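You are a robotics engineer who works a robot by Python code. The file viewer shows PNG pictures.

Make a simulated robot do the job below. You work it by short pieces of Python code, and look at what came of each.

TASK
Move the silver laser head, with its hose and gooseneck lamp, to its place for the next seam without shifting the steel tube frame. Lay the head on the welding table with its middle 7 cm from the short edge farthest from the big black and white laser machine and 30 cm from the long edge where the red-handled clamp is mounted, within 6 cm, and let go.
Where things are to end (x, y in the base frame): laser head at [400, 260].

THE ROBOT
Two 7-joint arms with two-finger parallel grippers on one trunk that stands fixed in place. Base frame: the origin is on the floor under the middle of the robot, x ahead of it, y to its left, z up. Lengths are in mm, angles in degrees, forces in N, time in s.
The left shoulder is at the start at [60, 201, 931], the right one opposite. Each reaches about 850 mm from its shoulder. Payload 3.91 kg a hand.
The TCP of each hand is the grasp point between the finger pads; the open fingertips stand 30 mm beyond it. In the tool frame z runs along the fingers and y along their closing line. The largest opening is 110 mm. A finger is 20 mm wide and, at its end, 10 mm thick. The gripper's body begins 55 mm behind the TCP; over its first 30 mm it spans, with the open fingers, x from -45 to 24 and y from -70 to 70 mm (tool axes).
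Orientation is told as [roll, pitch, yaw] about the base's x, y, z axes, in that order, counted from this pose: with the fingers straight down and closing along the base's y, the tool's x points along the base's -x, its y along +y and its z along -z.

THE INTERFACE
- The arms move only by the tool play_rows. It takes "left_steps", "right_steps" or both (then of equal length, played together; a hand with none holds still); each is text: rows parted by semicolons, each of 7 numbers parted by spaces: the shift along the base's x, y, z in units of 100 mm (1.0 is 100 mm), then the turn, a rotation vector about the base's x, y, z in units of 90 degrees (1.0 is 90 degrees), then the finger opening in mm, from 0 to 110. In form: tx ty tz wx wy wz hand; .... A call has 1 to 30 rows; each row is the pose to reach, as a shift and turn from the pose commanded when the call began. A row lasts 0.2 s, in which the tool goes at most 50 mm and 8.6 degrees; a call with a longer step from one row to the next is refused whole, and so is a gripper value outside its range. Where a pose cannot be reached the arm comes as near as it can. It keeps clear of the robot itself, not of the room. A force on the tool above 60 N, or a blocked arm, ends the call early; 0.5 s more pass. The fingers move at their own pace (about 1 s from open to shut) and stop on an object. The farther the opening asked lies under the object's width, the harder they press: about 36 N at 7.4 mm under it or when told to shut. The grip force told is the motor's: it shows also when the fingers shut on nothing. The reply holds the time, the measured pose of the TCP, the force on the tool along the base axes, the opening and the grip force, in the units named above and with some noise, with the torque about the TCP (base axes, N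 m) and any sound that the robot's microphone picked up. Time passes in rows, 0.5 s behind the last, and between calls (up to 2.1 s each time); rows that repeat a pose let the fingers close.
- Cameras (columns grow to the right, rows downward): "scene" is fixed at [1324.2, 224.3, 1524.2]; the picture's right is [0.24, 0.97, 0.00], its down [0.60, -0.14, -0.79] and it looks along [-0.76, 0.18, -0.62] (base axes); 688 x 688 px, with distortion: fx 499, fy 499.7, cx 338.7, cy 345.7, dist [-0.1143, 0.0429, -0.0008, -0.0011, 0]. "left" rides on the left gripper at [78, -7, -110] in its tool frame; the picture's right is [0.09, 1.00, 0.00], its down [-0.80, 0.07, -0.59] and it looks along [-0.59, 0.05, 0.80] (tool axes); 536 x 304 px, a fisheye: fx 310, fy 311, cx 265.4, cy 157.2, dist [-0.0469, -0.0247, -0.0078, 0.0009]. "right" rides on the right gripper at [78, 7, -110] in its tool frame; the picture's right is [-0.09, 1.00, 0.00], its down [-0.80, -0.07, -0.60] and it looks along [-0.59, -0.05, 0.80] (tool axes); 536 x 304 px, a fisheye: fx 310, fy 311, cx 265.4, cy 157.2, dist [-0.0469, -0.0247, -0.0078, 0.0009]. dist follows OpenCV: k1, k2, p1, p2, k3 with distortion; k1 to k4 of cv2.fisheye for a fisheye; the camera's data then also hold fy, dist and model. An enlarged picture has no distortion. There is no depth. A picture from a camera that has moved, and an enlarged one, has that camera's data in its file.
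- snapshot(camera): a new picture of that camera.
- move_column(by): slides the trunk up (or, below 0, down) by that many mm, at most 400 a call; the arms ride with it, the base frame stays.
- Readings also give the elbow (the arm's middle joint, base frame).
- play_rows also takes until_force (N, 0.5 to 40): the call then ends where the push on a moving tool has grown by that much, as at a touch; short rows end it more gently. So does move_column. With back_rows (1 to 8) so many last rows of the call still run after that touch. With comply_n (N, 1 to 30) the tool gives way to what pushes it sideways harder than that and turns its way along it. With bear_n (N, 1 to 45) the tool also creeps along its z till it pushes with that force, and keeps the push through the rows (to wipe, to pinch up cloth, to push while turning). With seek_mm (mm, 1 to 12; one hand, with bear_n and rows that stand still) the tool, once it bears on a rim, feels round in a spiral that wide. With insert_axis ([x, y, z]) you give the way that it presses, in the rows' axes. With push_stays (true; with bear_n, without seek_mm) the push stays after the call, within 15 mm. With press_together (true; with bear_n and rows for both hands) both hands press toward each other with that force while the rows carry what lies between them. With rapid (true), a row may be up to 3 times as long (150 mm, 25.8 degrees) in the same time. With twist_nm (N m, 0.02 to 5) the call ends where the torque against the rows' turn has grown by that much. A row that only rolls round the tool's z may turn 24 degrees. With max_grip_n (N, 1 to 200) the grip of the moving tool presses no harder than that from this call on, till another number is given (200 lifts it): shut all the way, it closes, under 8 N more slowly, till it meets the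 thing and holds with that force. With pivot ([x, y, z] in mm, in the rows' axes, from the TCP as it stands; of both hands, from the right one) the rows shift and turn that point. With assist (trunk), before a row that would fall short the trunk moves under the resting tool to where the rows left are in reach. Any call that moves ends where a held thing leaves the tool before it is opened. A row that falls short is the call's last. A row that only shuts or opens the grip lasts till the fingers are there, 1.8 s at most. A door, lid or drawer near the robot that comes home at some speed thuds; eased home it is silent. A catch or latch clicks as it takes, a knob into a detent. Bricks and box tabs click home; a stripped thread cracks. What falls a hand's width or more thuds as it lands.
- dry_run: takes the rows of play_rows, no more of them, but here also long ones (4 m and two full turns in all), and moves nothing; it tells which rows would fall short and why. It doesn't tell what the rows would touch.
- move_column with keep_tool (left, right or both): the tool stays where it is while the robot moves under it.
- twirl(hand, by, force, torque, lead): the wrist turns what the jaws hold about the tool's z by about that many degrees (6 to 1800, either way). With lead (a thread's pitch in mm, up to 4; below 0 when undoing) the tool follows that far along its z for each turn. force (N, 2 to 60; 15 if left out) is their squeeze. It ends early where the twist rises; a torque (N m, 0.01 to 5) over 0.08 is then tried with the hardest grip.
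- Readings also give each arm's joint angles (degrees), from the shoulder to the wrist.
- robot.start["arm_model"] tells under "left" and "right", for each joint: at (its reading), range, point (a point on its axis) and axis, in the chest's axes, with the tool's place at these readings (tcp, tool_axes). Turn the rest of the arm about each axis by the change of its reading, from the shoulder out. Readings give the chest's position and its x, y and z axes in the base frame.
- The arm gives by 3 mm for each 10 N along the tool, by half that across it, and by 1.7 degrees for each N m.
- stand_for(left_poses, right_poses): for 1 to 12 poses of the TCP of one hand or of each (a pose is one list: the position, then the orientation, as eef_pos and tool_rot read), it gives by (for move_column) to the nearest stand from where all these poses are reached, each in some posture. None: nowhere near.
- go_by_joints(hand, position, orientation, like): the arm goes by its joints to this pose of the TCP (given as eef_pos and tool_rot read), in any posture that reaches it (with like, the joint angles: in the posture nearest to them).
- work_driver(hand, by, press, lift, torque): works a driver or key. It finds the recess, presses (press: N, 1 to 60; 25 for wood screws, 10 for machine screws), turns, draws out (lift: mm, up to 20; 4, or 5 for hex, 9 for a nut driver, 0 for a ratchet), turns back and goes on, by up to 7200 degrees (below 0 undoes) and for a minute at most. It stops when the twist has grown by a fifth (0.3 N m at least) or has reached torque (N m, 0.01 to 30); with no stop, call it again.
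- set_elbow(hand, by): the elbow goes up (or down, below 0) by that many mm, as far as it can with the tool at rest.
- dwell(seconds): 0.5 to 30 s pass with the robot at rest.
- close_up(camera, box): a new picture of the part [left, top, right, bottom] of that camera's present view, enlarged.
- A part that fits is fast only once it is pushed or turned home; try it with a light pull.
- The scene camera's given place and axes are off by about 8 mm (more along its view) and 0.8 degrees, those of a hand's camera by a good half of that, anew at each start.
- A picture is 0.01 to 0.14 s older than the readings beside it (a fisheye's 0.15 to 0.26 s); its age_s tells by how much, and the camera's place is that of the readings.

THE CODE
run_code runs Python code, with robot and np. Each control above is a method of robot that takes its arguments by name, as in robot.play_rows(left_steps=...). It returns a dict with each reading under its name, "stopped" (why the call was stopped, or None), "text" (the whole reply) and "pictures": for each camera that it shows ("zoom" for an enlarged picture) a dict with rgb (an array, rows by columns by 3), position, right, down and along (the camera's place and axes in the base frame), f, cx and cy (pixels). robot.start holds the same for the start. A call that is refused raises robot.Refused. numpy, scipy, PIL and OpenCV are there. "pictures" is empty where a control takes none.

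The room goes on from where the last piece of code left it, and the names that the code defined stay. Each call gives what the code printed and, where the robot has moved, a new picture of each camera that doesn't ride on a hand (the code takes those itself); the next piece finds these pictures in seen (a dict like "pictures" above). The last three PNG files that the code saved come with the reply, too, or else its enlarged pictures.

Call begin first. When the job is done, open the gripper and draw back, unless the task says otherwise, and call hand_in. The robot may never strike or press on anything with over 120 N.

Request:
begin()

```text
The code runs in /workdir/runs/start0.
t: 0.0
left_eef_pos: [389.7, 421.3, 1076.6]
left_tool_rot: [-0.1, 0.1, 0.0]
left_force: [0.1, 0.6, -0.1]
left_ft_torque: [0.03, 0.0, 0.02]
left_width: 110.1
left_gripper_force: 0.1
left_joint angles: [13.1, 5.9, -1.7, 71.4, -19.3, 96.9, -18.1]
left_elbow: [94.4, 324.0, 1242.6]
right_eef_pos: [443.5, -39.6, 1052.1]
right_tool_rot: [0.0, 0.1, 0.0]
right_force: [-0.4, 0.1, 0.1]
right_ft_torque: [0.0, 0.01, -0.02]
right_width: 110.3
right_gripper_force: 0.0
right_joint angles: [-38.5, 27.5, -6.3, 71.7, -13.9, 92.0, 33.6]
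right_elbow: [183.8, -212.8, 1245.0]
trunk travel left (down, up): [-375.0, 215.0]
chest position: [1.0, 1.5, 932.4]
chest axes: [[1.0, 0.0, -0.0015], [0.0, 1.0, -0.0008], [0.0015, 0.0008, 1.0]]
at 0 s; pictures: scene
```

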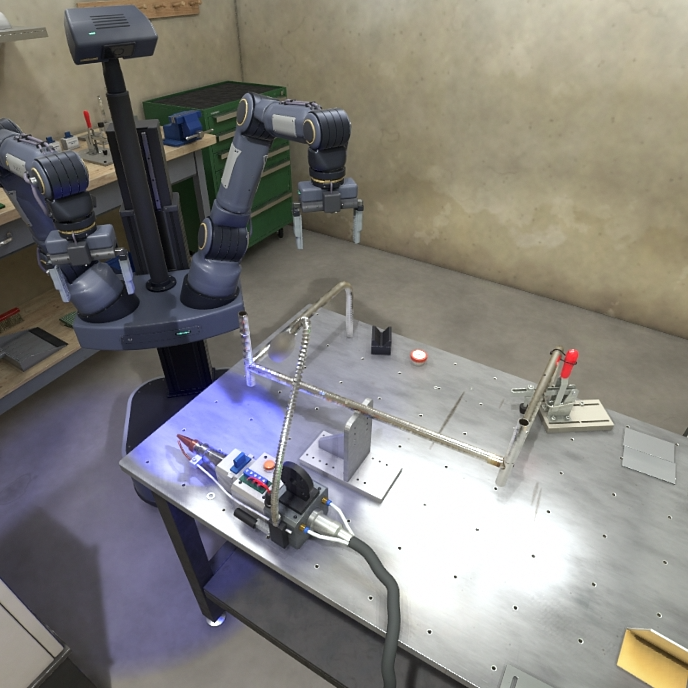

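```python
import numpy as np, cv2
from PIL import Image
print(robot.start.keys())
print({k:v for k,v in robot.start['pictures']['scene'].items() if k!='rgb'})
print(robot.start['arm_model'])
def save(p,name,scale=1):
    im=Image.fromarray(np.asarray(p['rgb']).astype(np.uint8))
    if scale!=1: im=im.resize((int(im.width*scale),int(im.height*scale)),Image.LANCZOS)
    im.save(name)
z1=robot.close_up(camera='scene',box=[150,370,410,630])['pictures']['zoom']
save(z1,'z1.png')
print({k:v for k,v in z1.items() if k!='rgb'}, z1['rgb'].shape)
z2=robot.close_up(camera='scene',box=[210,250,450,490])['pictures']['zoom']
save(z2,'z2.png')
l=robot.snapshot(camera='left')['pictures']['left']
r=robot.snapshot(camera='right')['pictures']['right']
print({k:v for k,v in l.items() if k!='rgb'})
Image.fromarray(np.vstack([l['rgb'],r['rgb']]).astype(np.uint8)).resize((1072,1216),Image.LANCZOS).save('hands.png')
```

```text
dict_keys(['stopped', 'text', 't', 'left_eef_pos', 'left_tool_rot', 'left_force', 'left_ft_torque', 'left_width', 'left_gripper_force', 'left_joint angles', 'left_elbow', 'right_eef_pos', 'right_tool_rot', 'right_force', 'right_ft_torque', 'right_width', 'right_gripper_force', 'right_joint angles', 'right_elbow', 'trunk travel left (down, up)', 'chest position', 'chest axes', 'pictures', 'arm_model'])
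{'position': array([1324.2,  224.3, 1524.2]), 'right': array([0.2351, 0.972 , 0.    ]), 'down': array([ 0.5998, -0.145 , -0.7869]), 'along': array([-0.7649,  0.185 , -0.6171]), 'f': 499.0, 'cx': 338.7, 'cy': 345.7, 'fy': 499.7, 'dist': array([-0.1143,  0.0429, -0.0008, -0.0011,  0.    ]), 'model': 'radial', 'age_s': 0.071}
{'left': {'at': [13.08, 5.89, -1.65, 71.44, -19.34, 96.94, -18.05], 'range': [[-129.0, 129.0], [-84.0, 118.0], [-147.0, 147.0], [2.0, 152.0], [-164.0, 164.0], [-115.0, 115.0], [-172.0, 172.0]], 'point': [[58.8, 145.6, -150.8], [58.6, 200.6, 0.5], [68.6, 237.4, 94.5], [91.9, 323.0, 313.8], [186.1, 353.7, 326.1], [386.3, 419.0, 352.2], [386.4, 419.0, 282.2]], 'axis': [[-0.0014, 0.3421, 0.9397], [-0.2258, 0.9153, -0.3336], [-0.0985, -0.3621, -0.9269], [-0.2536, 0.9098, -0.3285], [-0.9436, -0.3075, -0.123], [-0.3098, 0.9508, 0.0002], [-0.0021, -0.0009, 1.0]], 'slides': [False, False, False, False, False, False, False], 'tcp': [386.7, 419.1, 147.2], 'tool_axes': [[-1.0, 0.0, -0.0021], [0.0, 1.0, 0.0009], [0.0021, 0.0009, -1.0]]}, 'right': {'at': [-38.52, 27.48, -6.26, 71.66, -13.92, 91.99, 33.56], 'range': [[-129.0, 129.0], [-84.0, 118.0], [-147.0, 147.0], [2.0, 152.0], [-164.0, 164.0], [-115.0, 115.0], [-172.0, 172.0]], 'point': [[58.8, -146.9, -151.0], [58.6, -202.2, 0.1], [95.0, -205.7, 94.7], [180.1, -214.0, 315.3], [263.3, -158.9, 319.0], [440.0, -41.7, 326.9], [440.1, -41.7, 256.9]], 'axis': [[0.0014, 0.3437, -0.9391], [-0.6232, 0.7347, 0.2679], [0.3596, -0.035, 0.9325], [-0.5438, 0.8042, 0.2399], [0.8329, 0.5522, 0.037], [-0.5526, 0.8335, -0.0005], [0.0021, 0.0008, -1.0]], 'slides': [False, False, False, False, False, False, False], 'tcp': [440.4, -41.6, 121.9], 'tool_axes': [[-1.0, 0.0002, -0.0021], [0.0002, 1.0, 0.0008], [0.0021, 0.0008, -1.0]]}}
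{'position': array([1324.2,  224.3, 1524.2]), 'right': array([0.2351, 0.972 , 0.    ]), 'down': array([ 0.5998, -0.145 , -0.7869]), 'along': array([-0.7649,  0.185 , -0.6171]), 'f': 1253.0, 'cx': 498.9, 'cy': -61.2, 'age_s': 0.071} (688, 688, 3)
{'position': array([ 311.6,  413.7, 1186.3]), 'right': array([-0.0886,  0.996 , -0.0011]), 'down': array([0.8023, 0.072 , 0.5926]), 'along': array([ 0.5904,  0.0515, -0.8054]), 'f': 310.0, 'cx': 265.4, 'cy': 157.2, 'fy': 311.0, 'dist': array([-0.0469, -0.0247, -0.0078,  0.0009]), 'model': 'fisheye', 'age_s': 0.238}
at 0 s; pictures: z1.png, z2.png, hands.png
```

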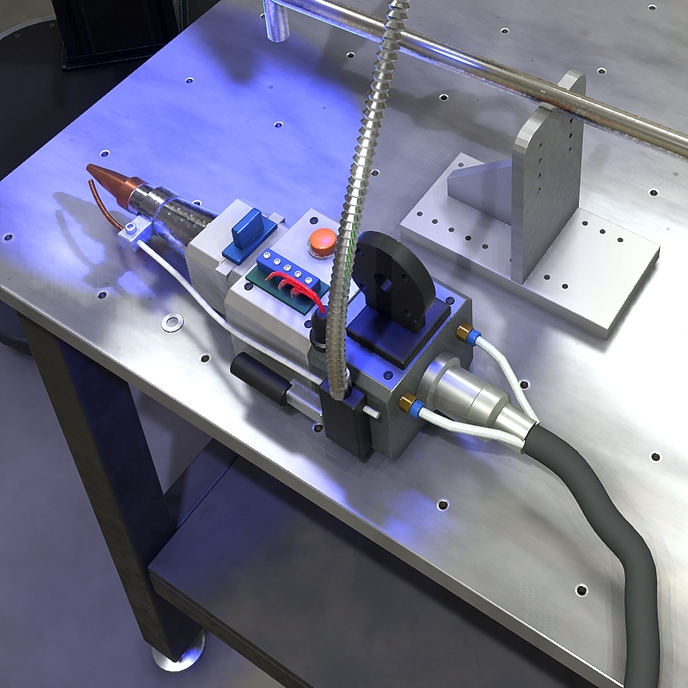

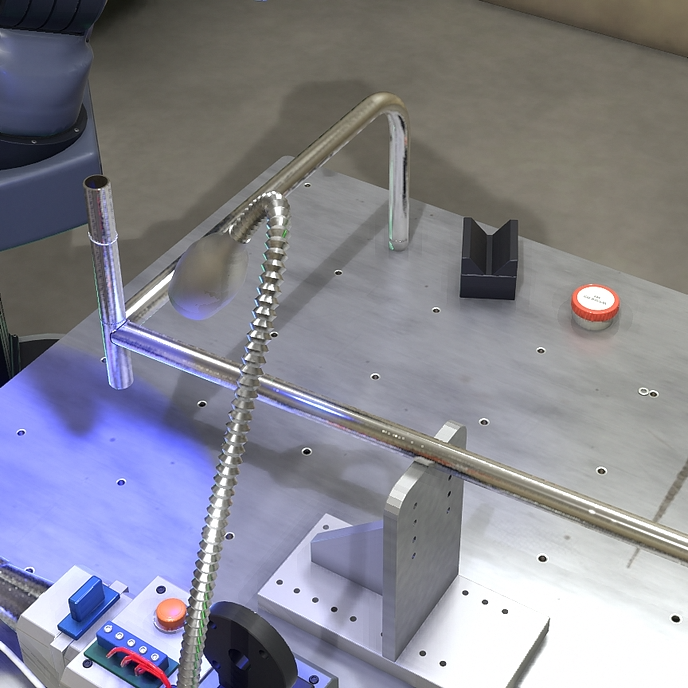

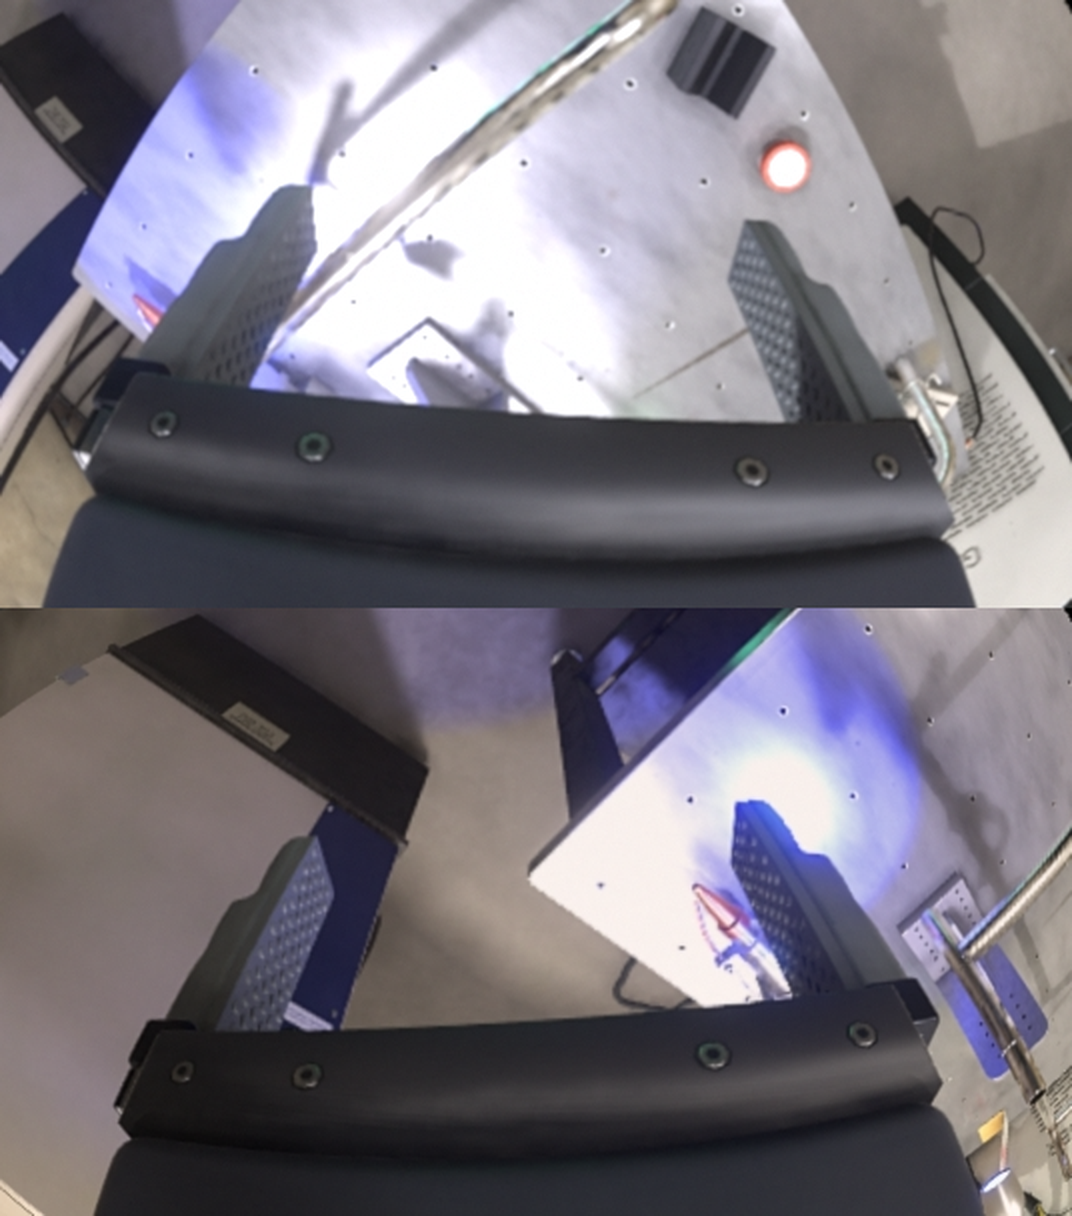

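```python
from scipy.spatial.transform import Rotation as Rot
from scipy.optimize import least_squares
def ray(p,uv):
    u,v=uv
    fx=p['f']; fy=p.get('fy',fx)
    K=np.array([[fx,0,p['cx']],[0,fy,p['cy']],[0,0,1.]])
    pts=np.array([[[u,v]]],dtype=np.float64)
    m=p.get('model')
    if m=='fisheye':
        n=cv2.fisheye.undistortPoints(pts,K,np.array(p['dist'],float))[0,0]
    elif m=='radial':
        n=cv2.undistortPointsIter(pts,K,np.array(p['dist'],float),None,None,(3,100,1e-9))[0,0] if hasattr(cv2,'undistortPointsIter') else cv2.undistortPoints(pts,K,np.array(p['dist'],float))[0,0]
    else:
        n=np.array([(u-p['cx'])/fx,(v-p['cy'])/fy])
    d=n[0]*np.array(p['right'])+n[1]*np.array(p['down'])+np.array(p['along'])
    return np.array(p['position'],float), d/np.linalg.norm(d)
def proj(p,X):
    X=np.atleast_2d(np.array(X,float))-np.array(p['position'])
    c=np.stack([X@np.array(p['right']),X@np.array(p['down']),X@np.array(p['along'])],1)
    fx=p['f']; fy=p.get('fy',fx)
    m=p.get('model')
    if m=='fisheye':
        r=np.hypot(c[:,0],c[:,1])+1e-12; th=np.arctan2(r,c[:,2]); k=p['dist']
        td=th*(1+k[0]*th**2+k[1]*th**4+k[2]*th**6+k[3]*th**8)
        x=td*c[:,0]/r; y=td*c[:,1]/r
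    else:
        x=c[:,0]/c[:,2]; y=c[:,1]/c[:,2]
        if m=='radial':
            k1,k2,p1,p2,k3=p['dist']; r2=x*x+y*y; s=1+k1*r2+k2*r2**2+k3*r2**3
            x,y=x*s+2*p1*x*y+p2*(r2+2*x*x), y*s+p1*(r2+2*y*y)+2*p2*x*y
    return np.stack([fx*x+p['cx'],fy*y+p['cy']],1)
def onz(p,uv,z):
    o,d=ray(p,uv); return o+d*(z-o[2])/d[2]
def tri(*obs):
    A=np.zeros((3,3)); b=np.zeros(3); R=[]
    for p,uv in obs:
        o,d=ray(p,uv); M=np.eye(3)-np.outer(d,d); A+=M; b+=M@o; R.append((o,M))
    X=np.linalg.solve(A,b)
    return X.round(1), [round(float(np.linalg.norm(M@(X-o))),1) for o,M in R]
np.set_printoptions(suppress=True,precision=1,linewidth=150)
S0=robot.start['pictures']['scene']; L0=l; R0=r
print('corner',tri((S0,(119.5,462)),(R0,(530/2,(876-608)/2)),(L0,(75/2,272/2))))
print('nozzle',tri((z1,(89,166)),(R0,(695/2,(886-608)/2)),(L0,(136/2,297/2))))
print('red jar',tri((z2,(596,299)),(L0,(786/2,167/2))))
```

```text
corner (array([623.2, -54.3, 747.6]), [1.1, 2.6, 2.0])
nozzle (array([616.5,  68.9, 789.2]), [1.8, 2.4, 1.0])
red jar (array([462.7, 630. , 763. ]), [3.0, 3.0])
at 0 s; pictures: none, as the robot has not moved
```

```python
def topview(p,z,xr=(150,1250),yr=(-200,1100),res=1.25,marks=()):
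    xs=np.arange(xr[0],xr[1],res); ys=np.arange(yr[0],yr[1],res)
    X,Y=np.meshgrid(xs,ys,indexing='ij')
    P=np.stack([X.ravel(),Y.ravel(),np.full(X.size,z)],1)
    uv=proj(p,P).astype(np.float32)
    im=cv2.remap(np.asarray(p['rgb']).astype(np.uint8),uv[:,0].reshape(X.shape),uv[:,1].reshape(X.shape),cv2.INTER_CUBIC)
    for x in range(int(np.ceil(xr[0]/100))*100,xr[1],100):
        i=int((x-xr[0])/res); cv2.line(im,(0,i),(im.shape[1],i),(0,200,0),1); cv2.putText(im,'x%d'%x,(2,i-2),0,0.45,(255,255,0),1)
    for y in range(int(np.ceil(yr[0]/100))*100,yr[1],100):
        j=int((y-yr[0])/res); cv2.line(im,(j,0),(j,im.shape[0]),(0,200,0),1); cv2.putText(im,'y%d'%y,(j+2,12),0,0.45,(255,255,0),1)
    for m in marks:
        cv2.circle(im,(int((m[1]-yr[0])/res),int((m[0]-xr[0])/res)),int(60/res),(255,0,0),1)
        cv2.circle(im,(int((m[1]-yr[0])/res),int((m[0]-xr[0])/res)),2,(255,0,0),-1)
    return im
Image.fromarray(topview(S0,748,marks=[(400,260)])).save('top.png')
for n,uv in dict(corner=(119.5,462),far=(311,305),edgeL=(688,437),edgeR=(480,687),legA=(251,385),legB=(349,337),legC=(501,485)).items():
    print(n,onz(S0,uv,748))
z3=robot.close_up(camera='scene',box=[430,300,688,558])['pictures']['zoom']
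save(z3,'z3.png')
save(S0,'s0.png',1.6)
```

```text
corner [623.1 -53.2 748. ]
far [163.5 424.8 748. ]
edgeL [ 845.5 1108.9  748. ]
edgeR [1154.1  467.8  748. ]
legA [456.9 226.7 748. ]
legB [333.1 491.3 748. ]
legC [848.5 655.1 748. ]
at 0 s; pictures: top.png, z3.png, s0.png
```

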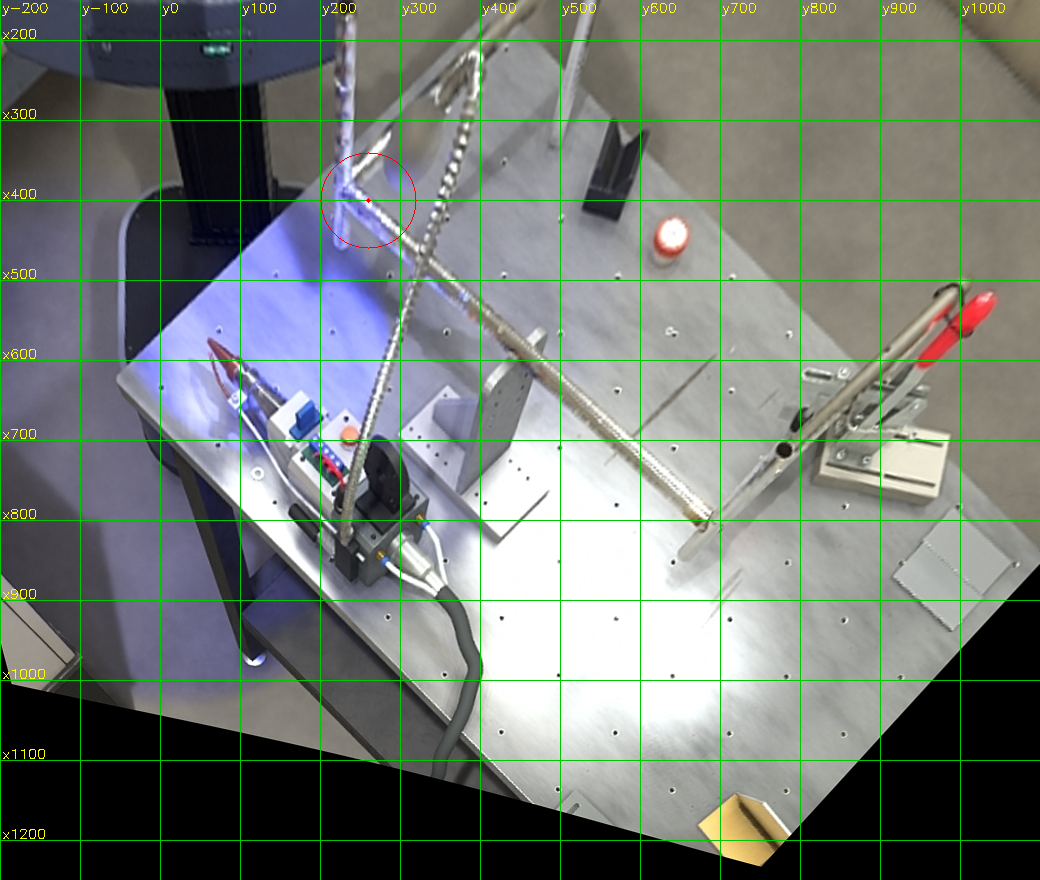

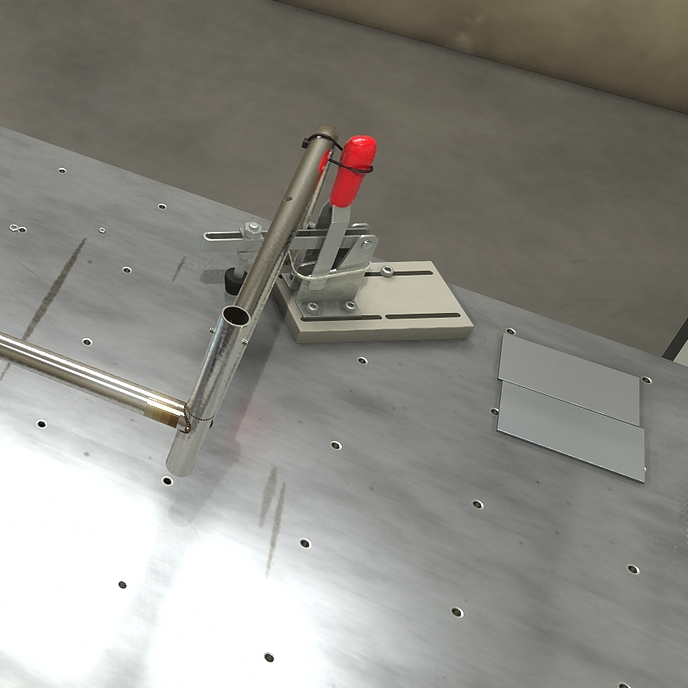

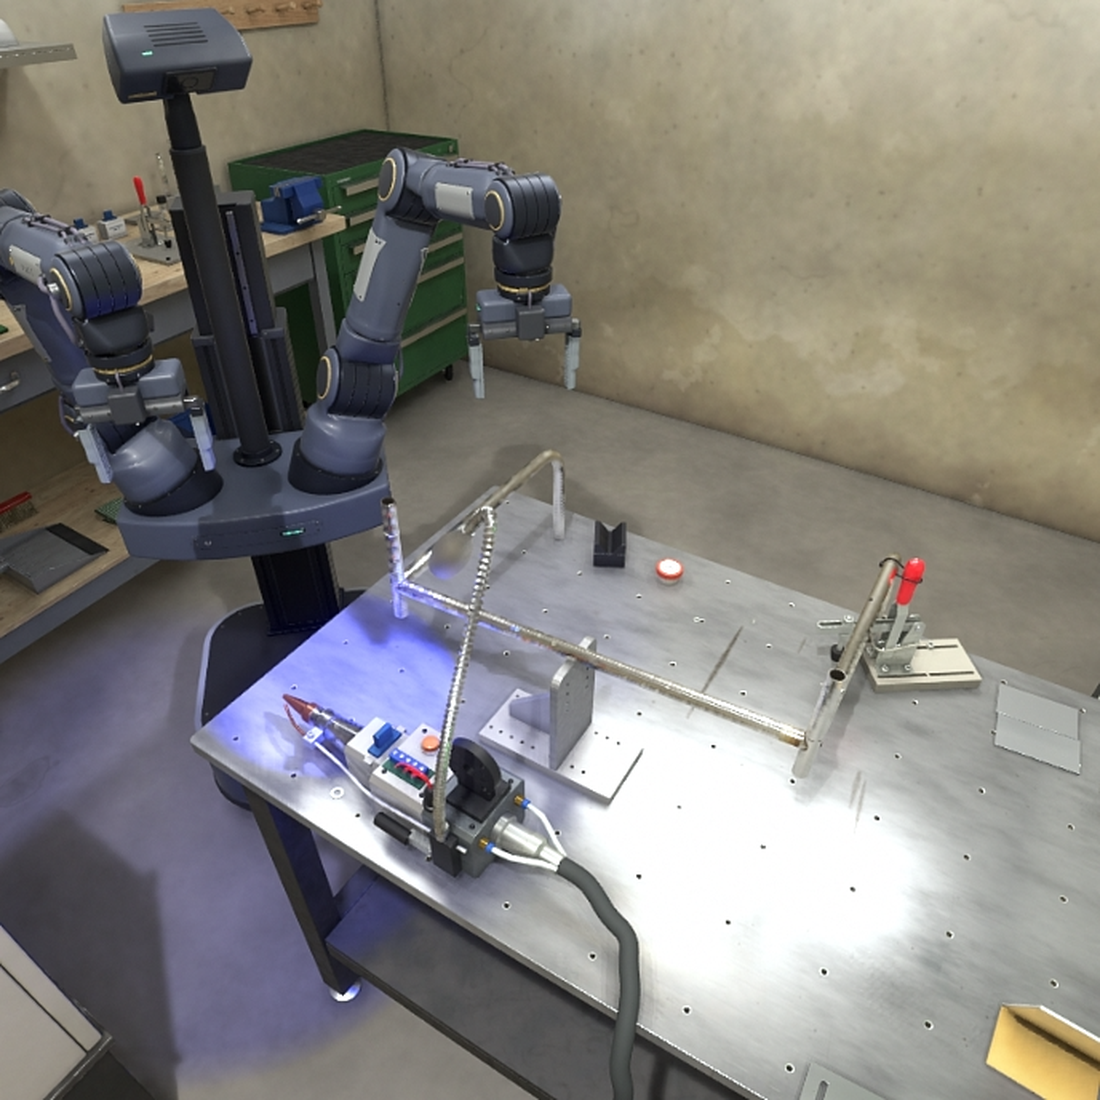

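```python
R0m=np.diag([-1.,1,-1])
ST=dict(robot.start)
def upd(r):
    for k,v in r.items():
        if k not in('pictures',): ST[k]=v
    return r
def rpy(a): return Rot.from_euler('xyz',a,degrees=True)
GR={'left':110,'right':110}
def rows_for(hand,pos=None,rot=None,grip=None,step=35,astep=7,n=None,hold=0):
    p0=np.array(ST[hand+'_eef_pos'],float); r0=rpy(ST[hand+'_tool_rot'])
    dp=np.zeros(3) if pos is None else np.array(pos,float)-p0
    dr=np.zeros(3) if rot is None else ((rot if isinstance(rot,Rot) else rpy(rot))*r0.inv()).as_rotvec(degrees=True)
    g=GR[hand] if grip is None else grip
    if n is None: n=max(1,int(np.ceil(np.linalg.norm(dp)/step)),int(np.ceil(np.linalg.norm(dr)/astep)))
    ss=[(i+1)/n for i in range(n)]+[1]*hold
    return '; '.join(' '.join('%.4f'%x for x in [*(dp*s/100),*(dr*s/90),g]) for s in ss), len(ss)
def show(r,hands=('left','right')):
    print('t',r.get('t'),'stopped',r.get('stopped'))
    for h in hands:
        print(h,'pos',r[h+'_eef_pos'],'rot',r[h+'_tool_rot'],'F',r[h+'_force'],'T',r[h+'_ft_torque'],'w',r[h+'_width'],'gf',r[h+'_gripper_force'],'\n   q',r[h+'_joint angles'],'elbow',r[h+'_elbow'])
    for ln in r['text'].split('\n'):
        if not ln.startswith(('left_','right_','t:','chest axes','trunk travel')): print('  |',ln)
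def mv(hand,pos=None,rot=None,grip=None,step=35,astep=7,n=None,hold=0,quiet=False,**kw):
    s,n=rows_for(hand,pos,rot,grip,step,astep,n,hold)
    if grip is not None: GR[hand]=grip
    r=upd(robot.play_rows(**{hand+'_steps':s},**kw))
    if not quiet: show(r,(hand,))
    return r
def dry(hand,pos=None,rot=None):
    s,n=rows_for(hand,pos,rot)
    r=robot.dry_run(**{hand+'_steps':s}); print(r['text']); return r
def snap(c): return robot.snapshot(camera=c)['pictures'][c]
def zoom(c,box): return robot.close_up(camera=c,box=[int(b) for b in box])['pictures']['zoom']
print('lamp',tri((z2,(200,290)),(R0,(1000/2,(1185-608)/2))))
print('post top',tri((z2,(96,182)),(R0,(1037/2,(1097-608)/2))))
print('post junction',tri((z2,(116,331)),(R0,(964/2,(957-608)/2))))
r=upd(robot.move_column(by=180)); show(r)
L1=snap('left'); R1=snap('right')
def two(a,b,name): 
    Image.fromarray(np.vstack([a['rgb'],b['rgb']]).astype(np.uint8)).resize((1072,1216),Image.LANCZOS).save(name)
two(L1,R1,'hands.png')
```

```text
lamp (array([ 717.1,  275.1, 1039.1]), [1.3, 1.3])
post top (array([ 599. ,  228. , 1038.9]), [2.3, 2.3])
post junction (array([596. , 228.2, 919.6]), [0.4, 0.4])
t 2.8 stopped None
left pos [389.8, 420.6, 1256.3] rot [-0.2, 0.1, 0.0] F [-0.2, -0.5, 0.1] T [0.03, 0.03, 0.0] w 110.1 gf 0.1 
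   q [12.5, 5.9, -2.3, 71.5, -19.2, 96.9, -18.1] elbow [95.3, 324.2, 1425.4]
right pos [443.1, -40.1, 1231.4] rot [-0.1, 0.2, 0.0] F [0.1, 0.1, -0.1] T [-0.01, 0.02, -0.01] w 110.3 gf 0.1 
   q [-38.3, 27.6, -6.0, 71.6, -14.0, 92.0, 33.6] elbow [181.2, -213.0, 1427.4]
  | chest position: [1.1, 0.9, 1110.3]
at 3 s; pictures: scene, hands.png
```

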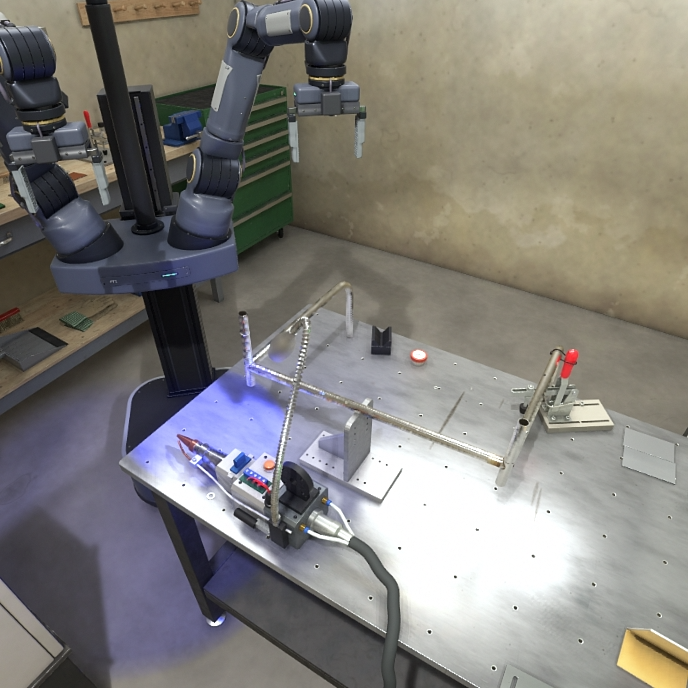

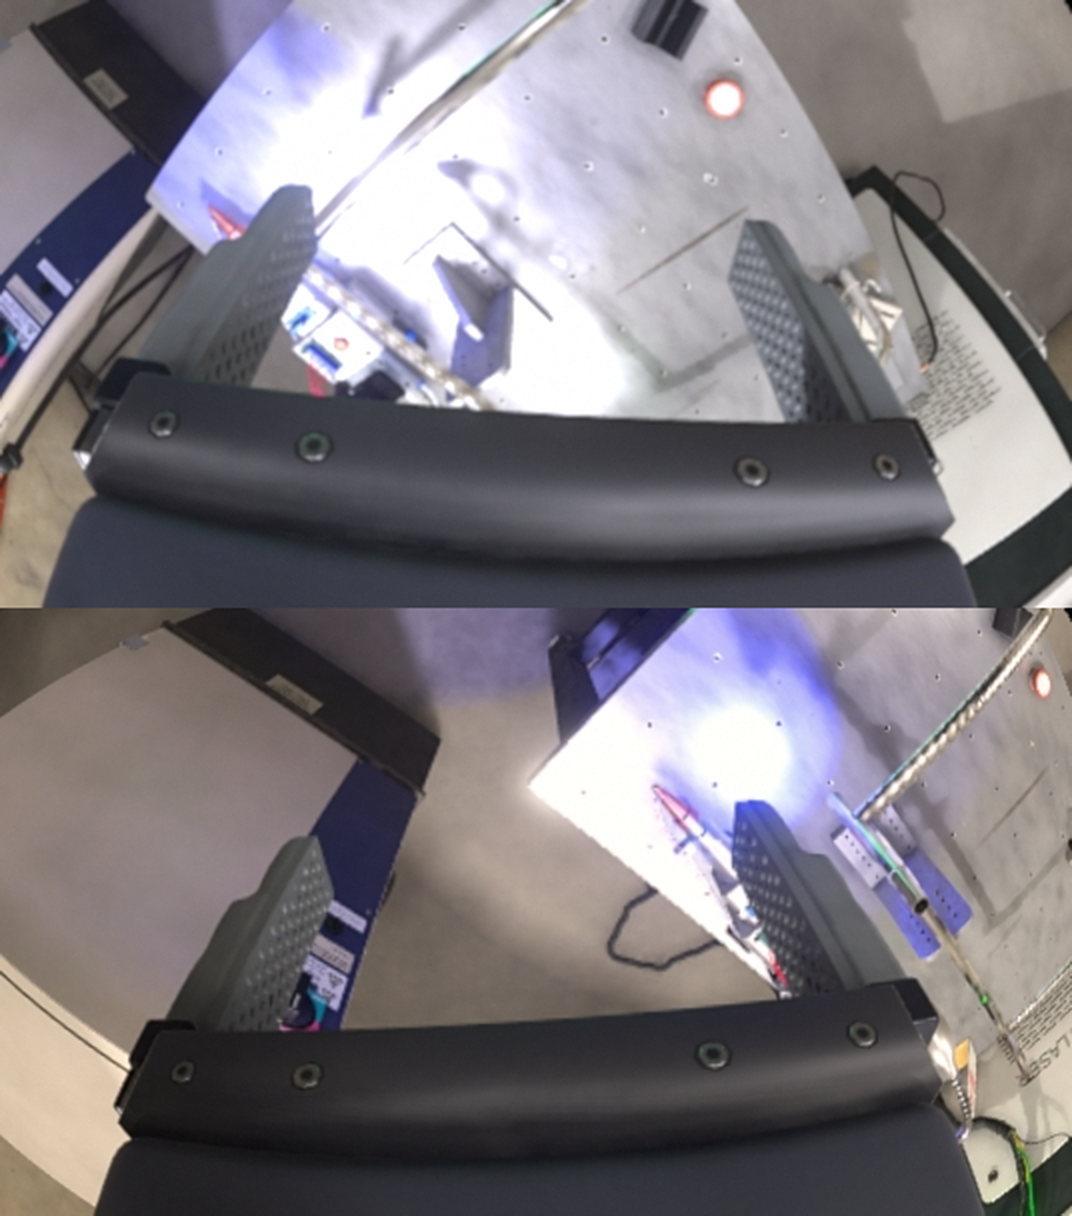

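```python
mv('right',[560,-60,1200],[0,-12,45])
mv('left',[540,480,1260],[0,-12,-20])
L2=snap('left'); R2=snap('right')
two(L2,R2,'hands.png')
zr2=zoom('right',[150,0,390,200]); save(zr2,'a.png',1.5)
zl2=zoom('left',[150,0,390,200]); save(zl2,'b.png',1.5)
print(zr2['rgb'].shape)
```

```text
t 5.2 stopped None
right pos [559.7, -60.5, 1200.2] rot [0.2, -12.2, 44.9] F [-0.4, -0.6, -0.8] T [-0.02, -0.04, -0.01] w 110.3 gf 0.0 
   q [-22.0, 36.1, 2.5, 60.8, -15.3, 80.1, -20.1] elbow [245.1, -226.4, 1392.2]
  | right joints allow a turn about the tool's z of: [210.0, -160.0]
  | chest position: [1.2, 0.7, 1110.3]
t 7.3 stopped None
left pos [538.8, 479.9, 1260.3] rot [0.1, -12.2, -20.1] F [0.1, -0.3, 0.2] T [0.01, 0.0, -0.02] w 110.1 gf 0.1 
   q [19.4, 33.9, 0.2, 27.5, -11.2, 101.9, -45.2] elbow [237.5, 356.7, 1352.9]
  | left joints allow a turn about the tool's z of: [130.0, -220.0]
  | chest position: [2.4, 0.2, 1110.3]
(536, 536, 3)
at 7 s; pictures: scene, hands.png, a.png, b.png
```

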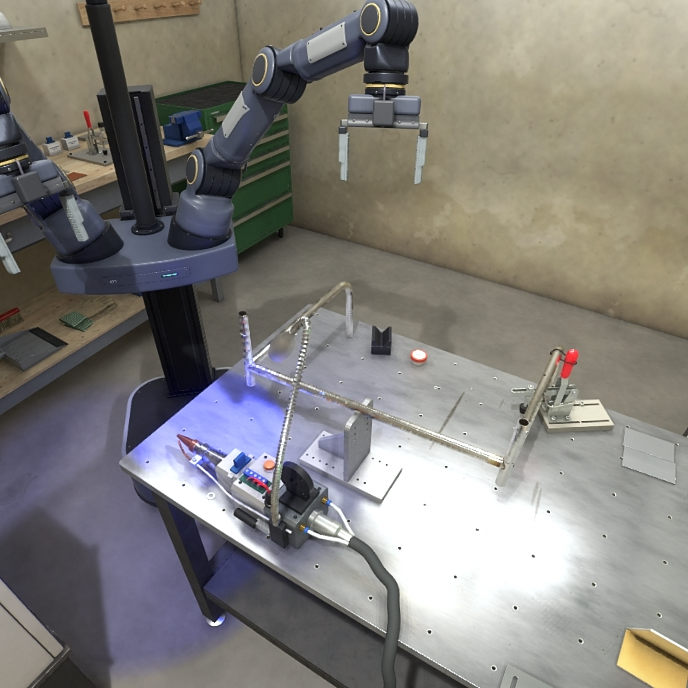

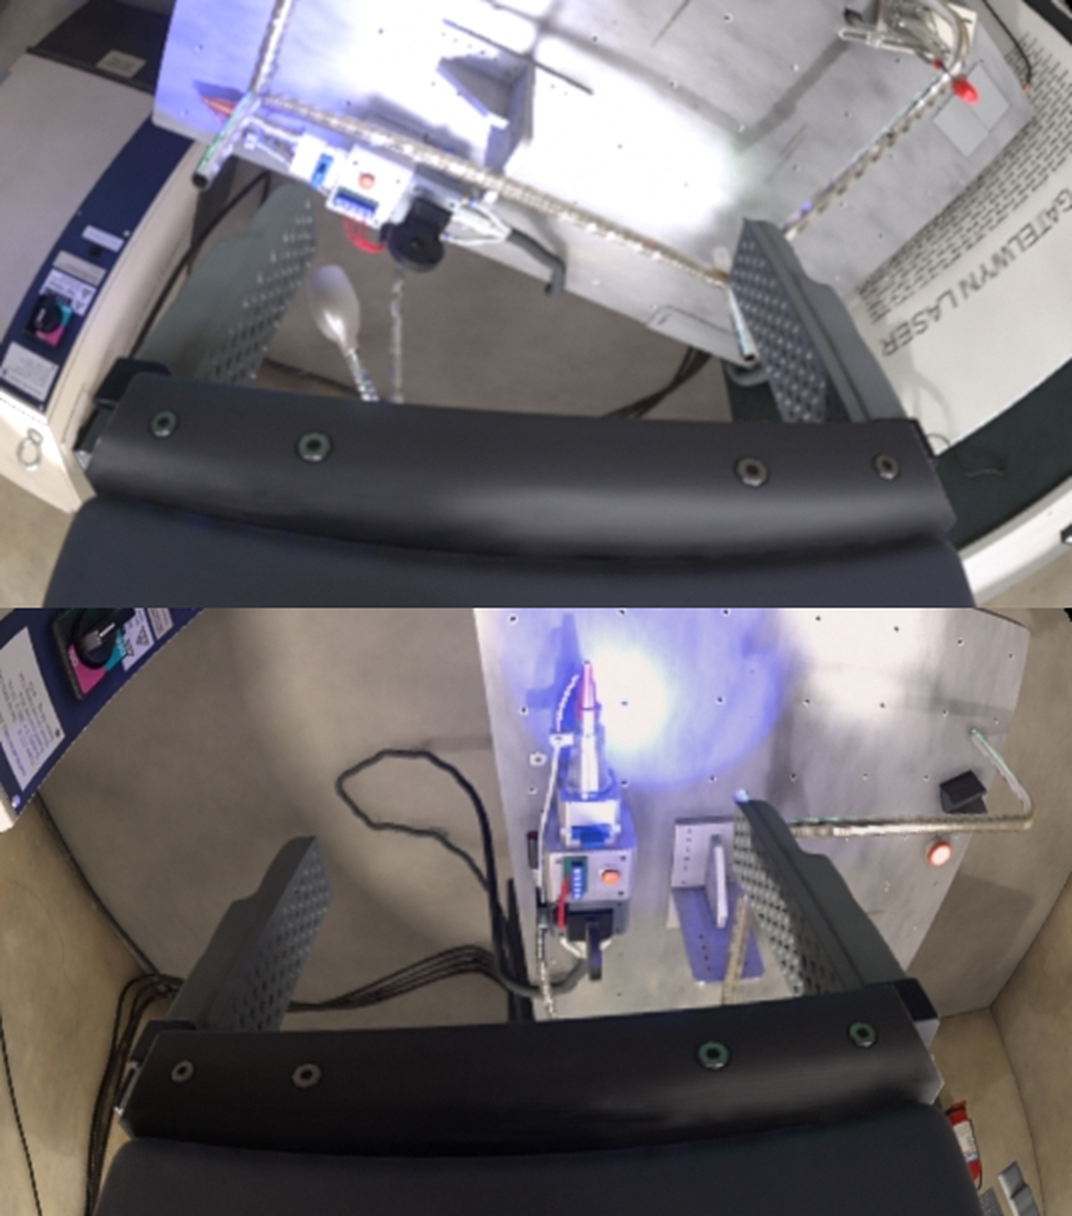

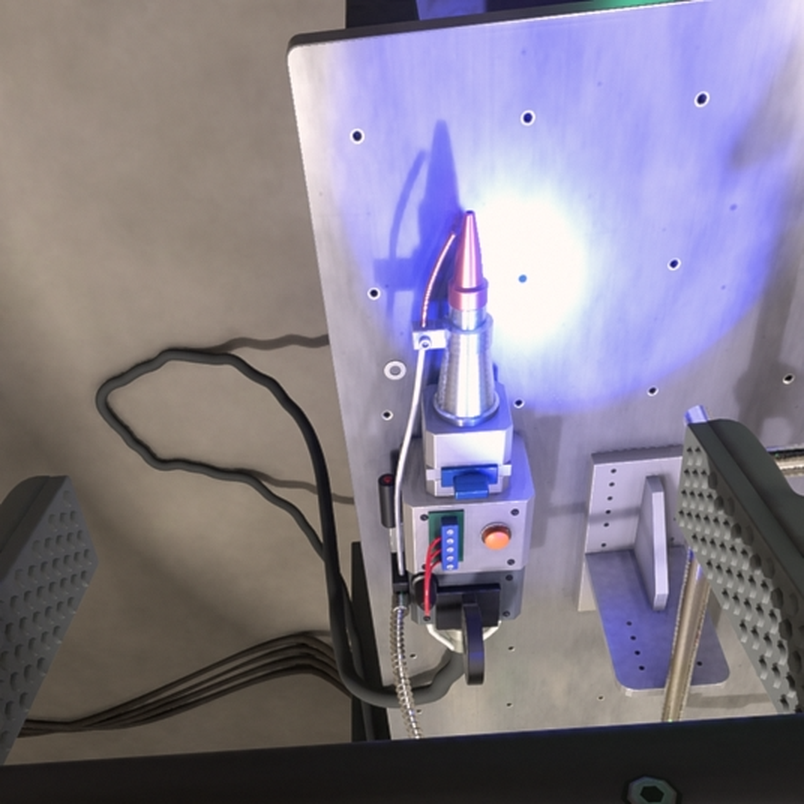

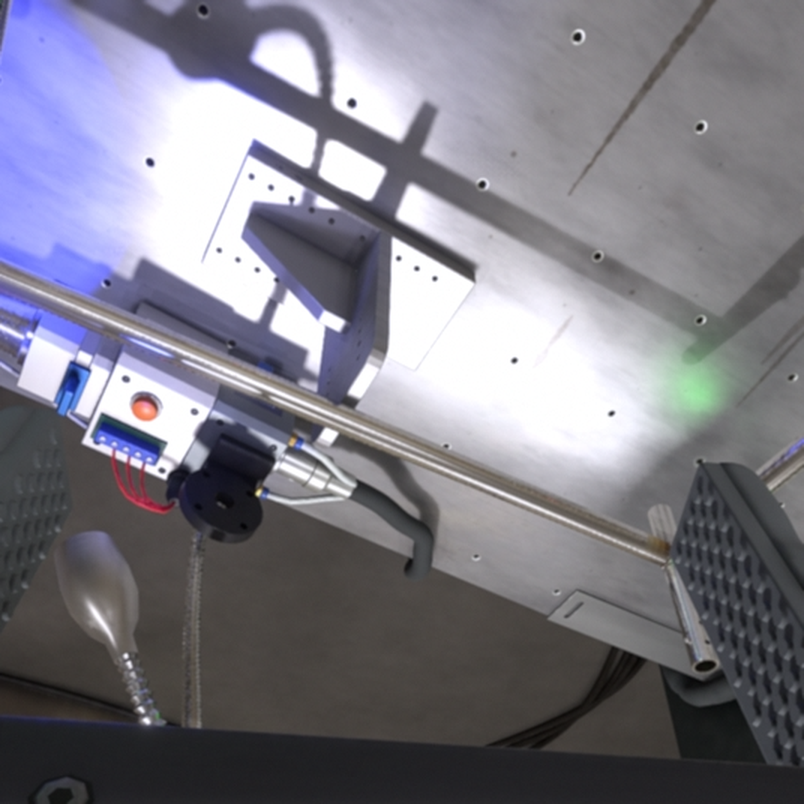

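```python
sA=zoom('scene',[165,415,285,535]); save(sA,'a.png',1.5)
sB=zoom('scene',[240,450,360,570]); save(sB,'b.png',1.5)
sC=zoom('scene',[230,275,370,415]); save(sC,'c.png',1.5)
```

```text
at 7 s; pictures: a.png, b.png, c.png
```

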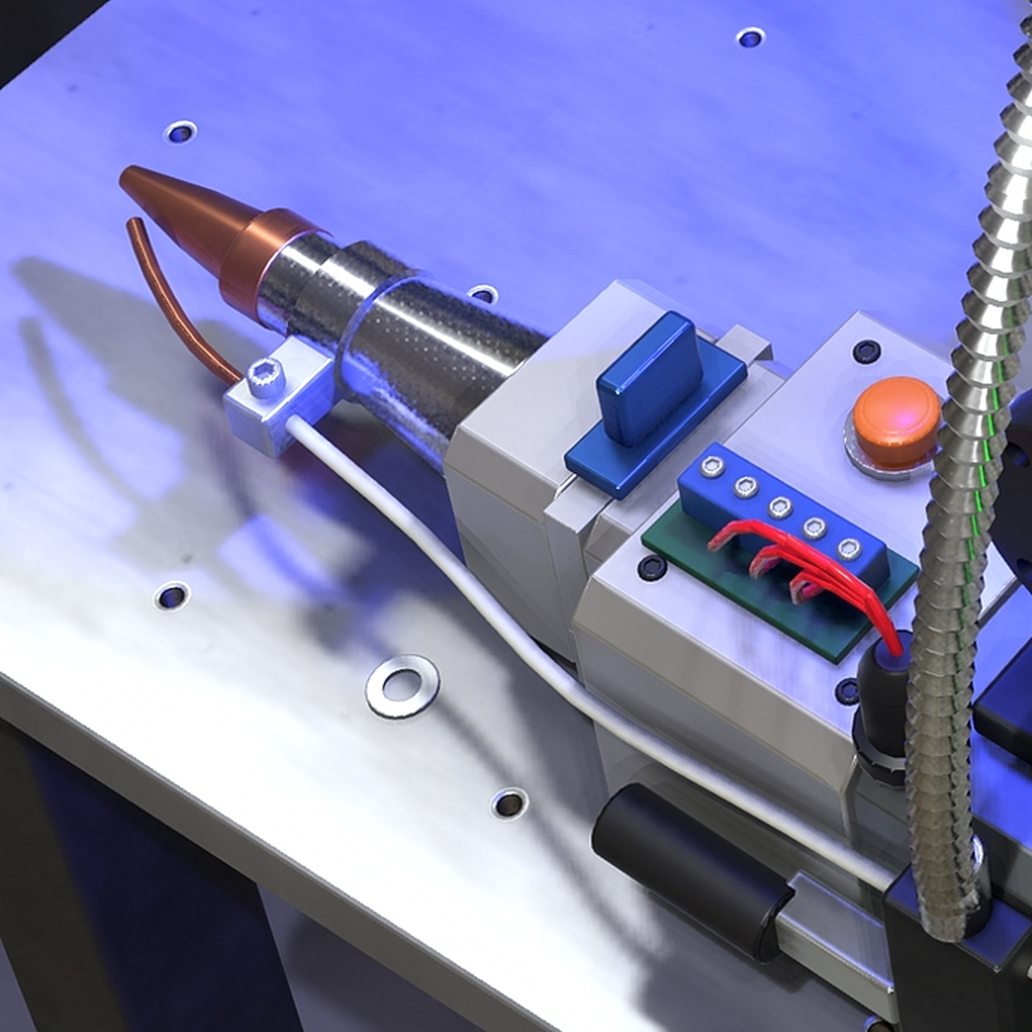

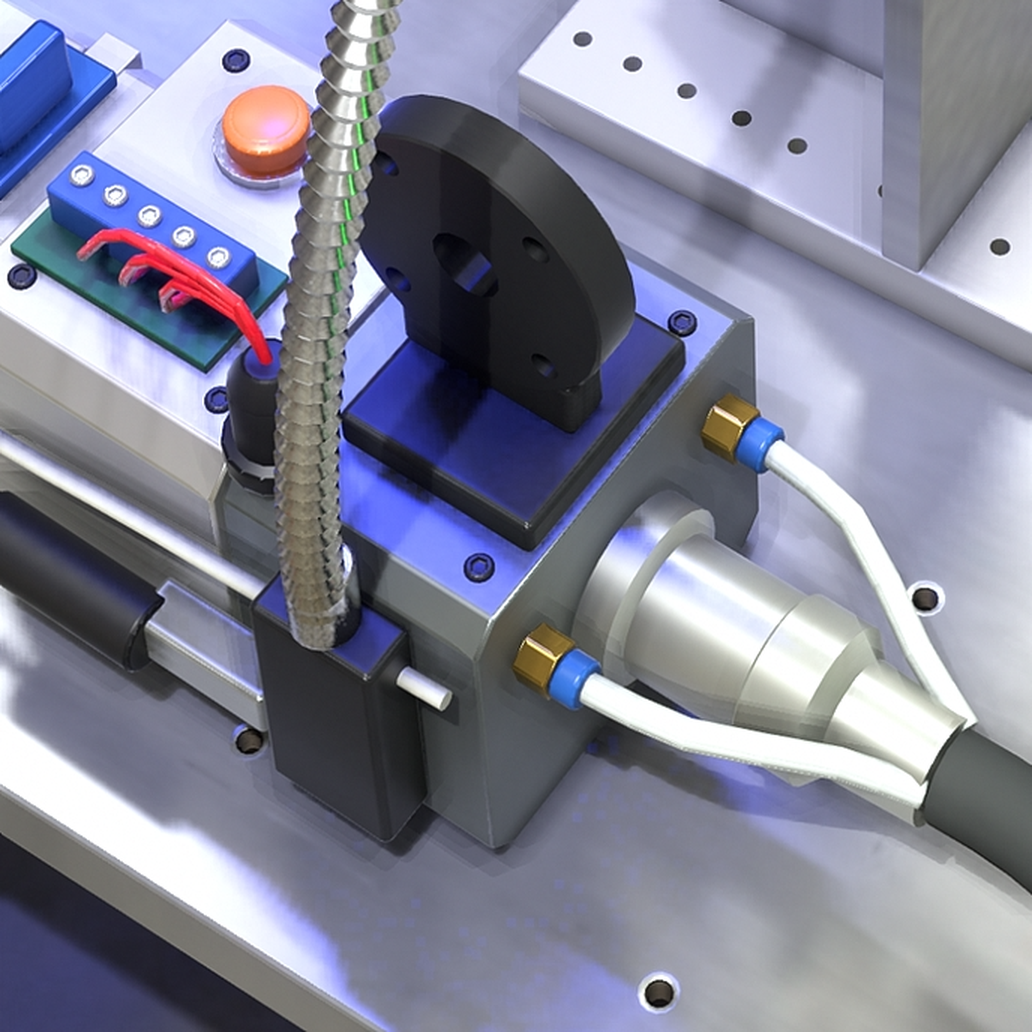

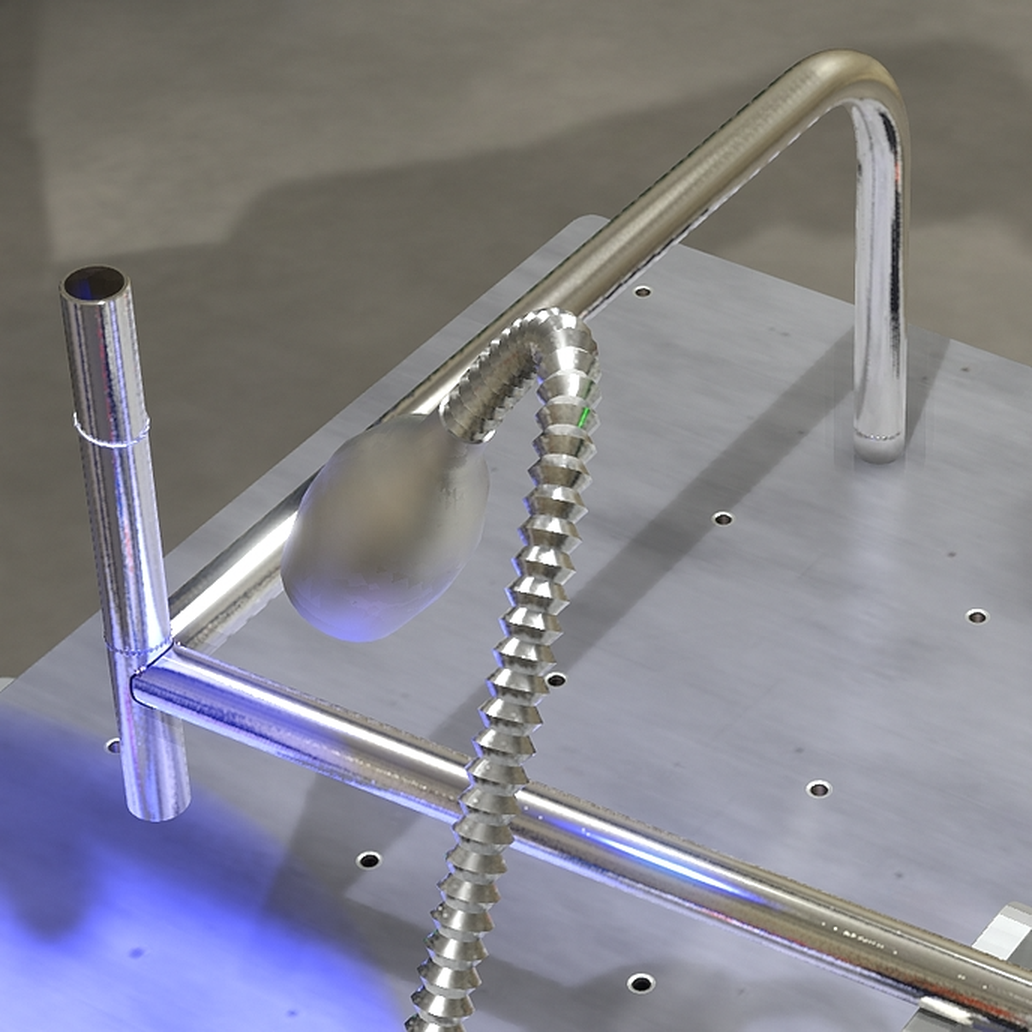

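```python
def s15(p,u,v): return (p,(u/1.5,v/1.5))
def s2(p,u,v): return (p,(u/2,(v%608)/2))
C0=np.array([623,-54.]); th=np.radians(44.5); U=np.array([np.cos(th),np.sin(th)]); V=np.array([-np.sin(th),np.cos(th)])
def uvz(X): d=np.array(X[:2])-C0; return np.array([d@U,d@V,X[2] if len(X)>2 else 0])
def xyz(u,v,z): return np.array([*(C0+u*U+v*V),z])
def T(n,*obs):
    X,e=tri(*obs); print('%-16s'%n,X,'uvz',uvz(X),e); return X
T('button',s15(sA,897,412),s15(zr2,497,539),s15(zl2,145,409))
T('scr f+',s15(sA,866,352),s15(zr2,514,512),s15(zl2,126,379))
T('scr f-',s15(sA,652,568),s15(zr2,424,518))
T('scr m-',s15(sA,848,691),s15(zl2,161,470))
T('scr m+',s15(zr2,511,562),s15(zl2,194,411))
T('scr r+',s15(sB,682,322),s15(zr2,506,614))
T('scr r-',s15(sB,479,567),s15(zr2,427,618))
T('disc c',s15(sB,466,263),s15(zl2,225,500))
T('nozzle',s15(sA,128,175),s15(zr2,470,212))
T('washer',s15(sA,402,686),s15(zr2,395,370))
T('hole',s15(sA,172,596),s15(zr2,374,293))
T('hole',s15(sA,180,132),s15(zr2,523,278))
T('hole',s15(sA,510,804),s15(zr2,387,414))
T('lamp tip',s15(sC,345,610),s15(zl2,88,545))
T('lamp neck',s15(sC,462,420),s15(zl2,125,655))
T('goose base',s15(sB,320,610),s15(zr2,401,600))
T('hose start',s15(sB,945,775),s15(zl2,354,490))
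T('post top',s15(sC,94,283),s2(L2,201,181),s2(R1,921,906))
T('post bot',s15(sC,158,805),s2(R1,836,797),s2(R2,741,795))
T('legB bot',s15(sC,879,452),s2(R2,974,733))
T('legB bend',s15(sC,862,80),s2(R2,1025,818))
T('far post top',(z3,(236,316)),s15(zl2,706,665))
T('far junction',(z3,(190,415)),s15(zl2,668,555))
T('stand corner',s15(sB,520,72),s15(zr2,594,457))
T('far corner',s15(sC,590,213),s2(R2,1030,627))
print(uvz([400,260]))
```

```text
button           [764.2 234.2 835.3] uvz [302.7 106.6 835.3] [2.1, 4.2, 4.6]
scr f+           [741.4 229.7 828.6] uvz [283.3 119.4 828.6] [2.3, 4.3, 4.7]
scr f-           [789.5 182.4 831.4] uvz [284.5  51.9 831.4] [1.1, 1.1]
scr m-           [821.7 216.3 825.5] uvz [331.2  53.5 825.5] [2.1, 2.1]
scr m+           [778.2 263.8 829.8] uvz [333.4 117.9 829.8] [4.3, 4.3]
scr r+           [829.6 310.1 828.5] uvz [402.6 114.9 828.5] [1.2, 1.2]
scr r-           [874.2 261.6 828.4] uvz [400.4  49.  828.4] [0.7, 0.7]
disc c           [831.7 269.3 864.6] uvz [375.5  84.3 864.6] [0.5, 0.5]
nozzle           [618.9  68.9 791.3] uvz [ 83.2  90.5 791.3] [2.0, 2.0]
washer           [746.5 121.6 751.8] uvz [211.2  38.7 751.8] [1.4, 1.4]
hole             [710.   72.2 751.1] uvz [150.5  29.  751.1] [1.6, 1.6]
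hole             [624.7  96.4 818.2] uvz [106.6 106.1 818.2] [11.3, 11.3]
hole             [780.6 142.8 750.1] uvz [250.3  29.9 750.1] [1.3, 1.3]
lamp tip         [ 713.3  268.8 1027.4] uvz [ 290.7  166.9 1027.4] [2.8, 2.8]
lamp neck        [ 735.1  294.  1089.3] uvz [ 323.9  169.6 1089.3] [2.9, 2.9]
goose base       [873.4 231.7 825.1] uvz [378.8  28.3 825.1] [0.1, 0.1]
hose start       [911.7 344.5 785.7] uvz [485.2  81.9 785.7] [0.1, 0.1]
post top         [ 595.7  225.5 1039. ] uvz [ 176.4  218.5 1039. ] [4.1, 3.6, 4.0]
post bot         [596.7 225.1 872.4] uvz [176.9 217.5 872.4] [2.3, 1.2, 2.6]
legB bot         [326.9 492.9 743.5] uvz [172.1 597.6 743.5] [1.7, 1.7]
legB bend        [347.6 478.8 907.1] uvz [177.  573.1 907.1] [4.8, 4.8]
far post top     [ 922.   588.  1012.3] uvz [ 663.2  248.3 1012.3] [2.2, 2.2]
far junction     [915.9 583.5 918.4] uvz [655.7 249.4 918.4] [2.9, 2.9]
stand corner     [704.4 294.6 758.4] uvz [302.4 191.6 758.4] [3.1, 3.1]
far corner       [144.  423.5 736.7] uvz [ -7.  676.3 736.7] [3.2, 3.2]
[ 61.  380.3   0. ]
at 7 s; pictures: none, as the robot has not moved
```

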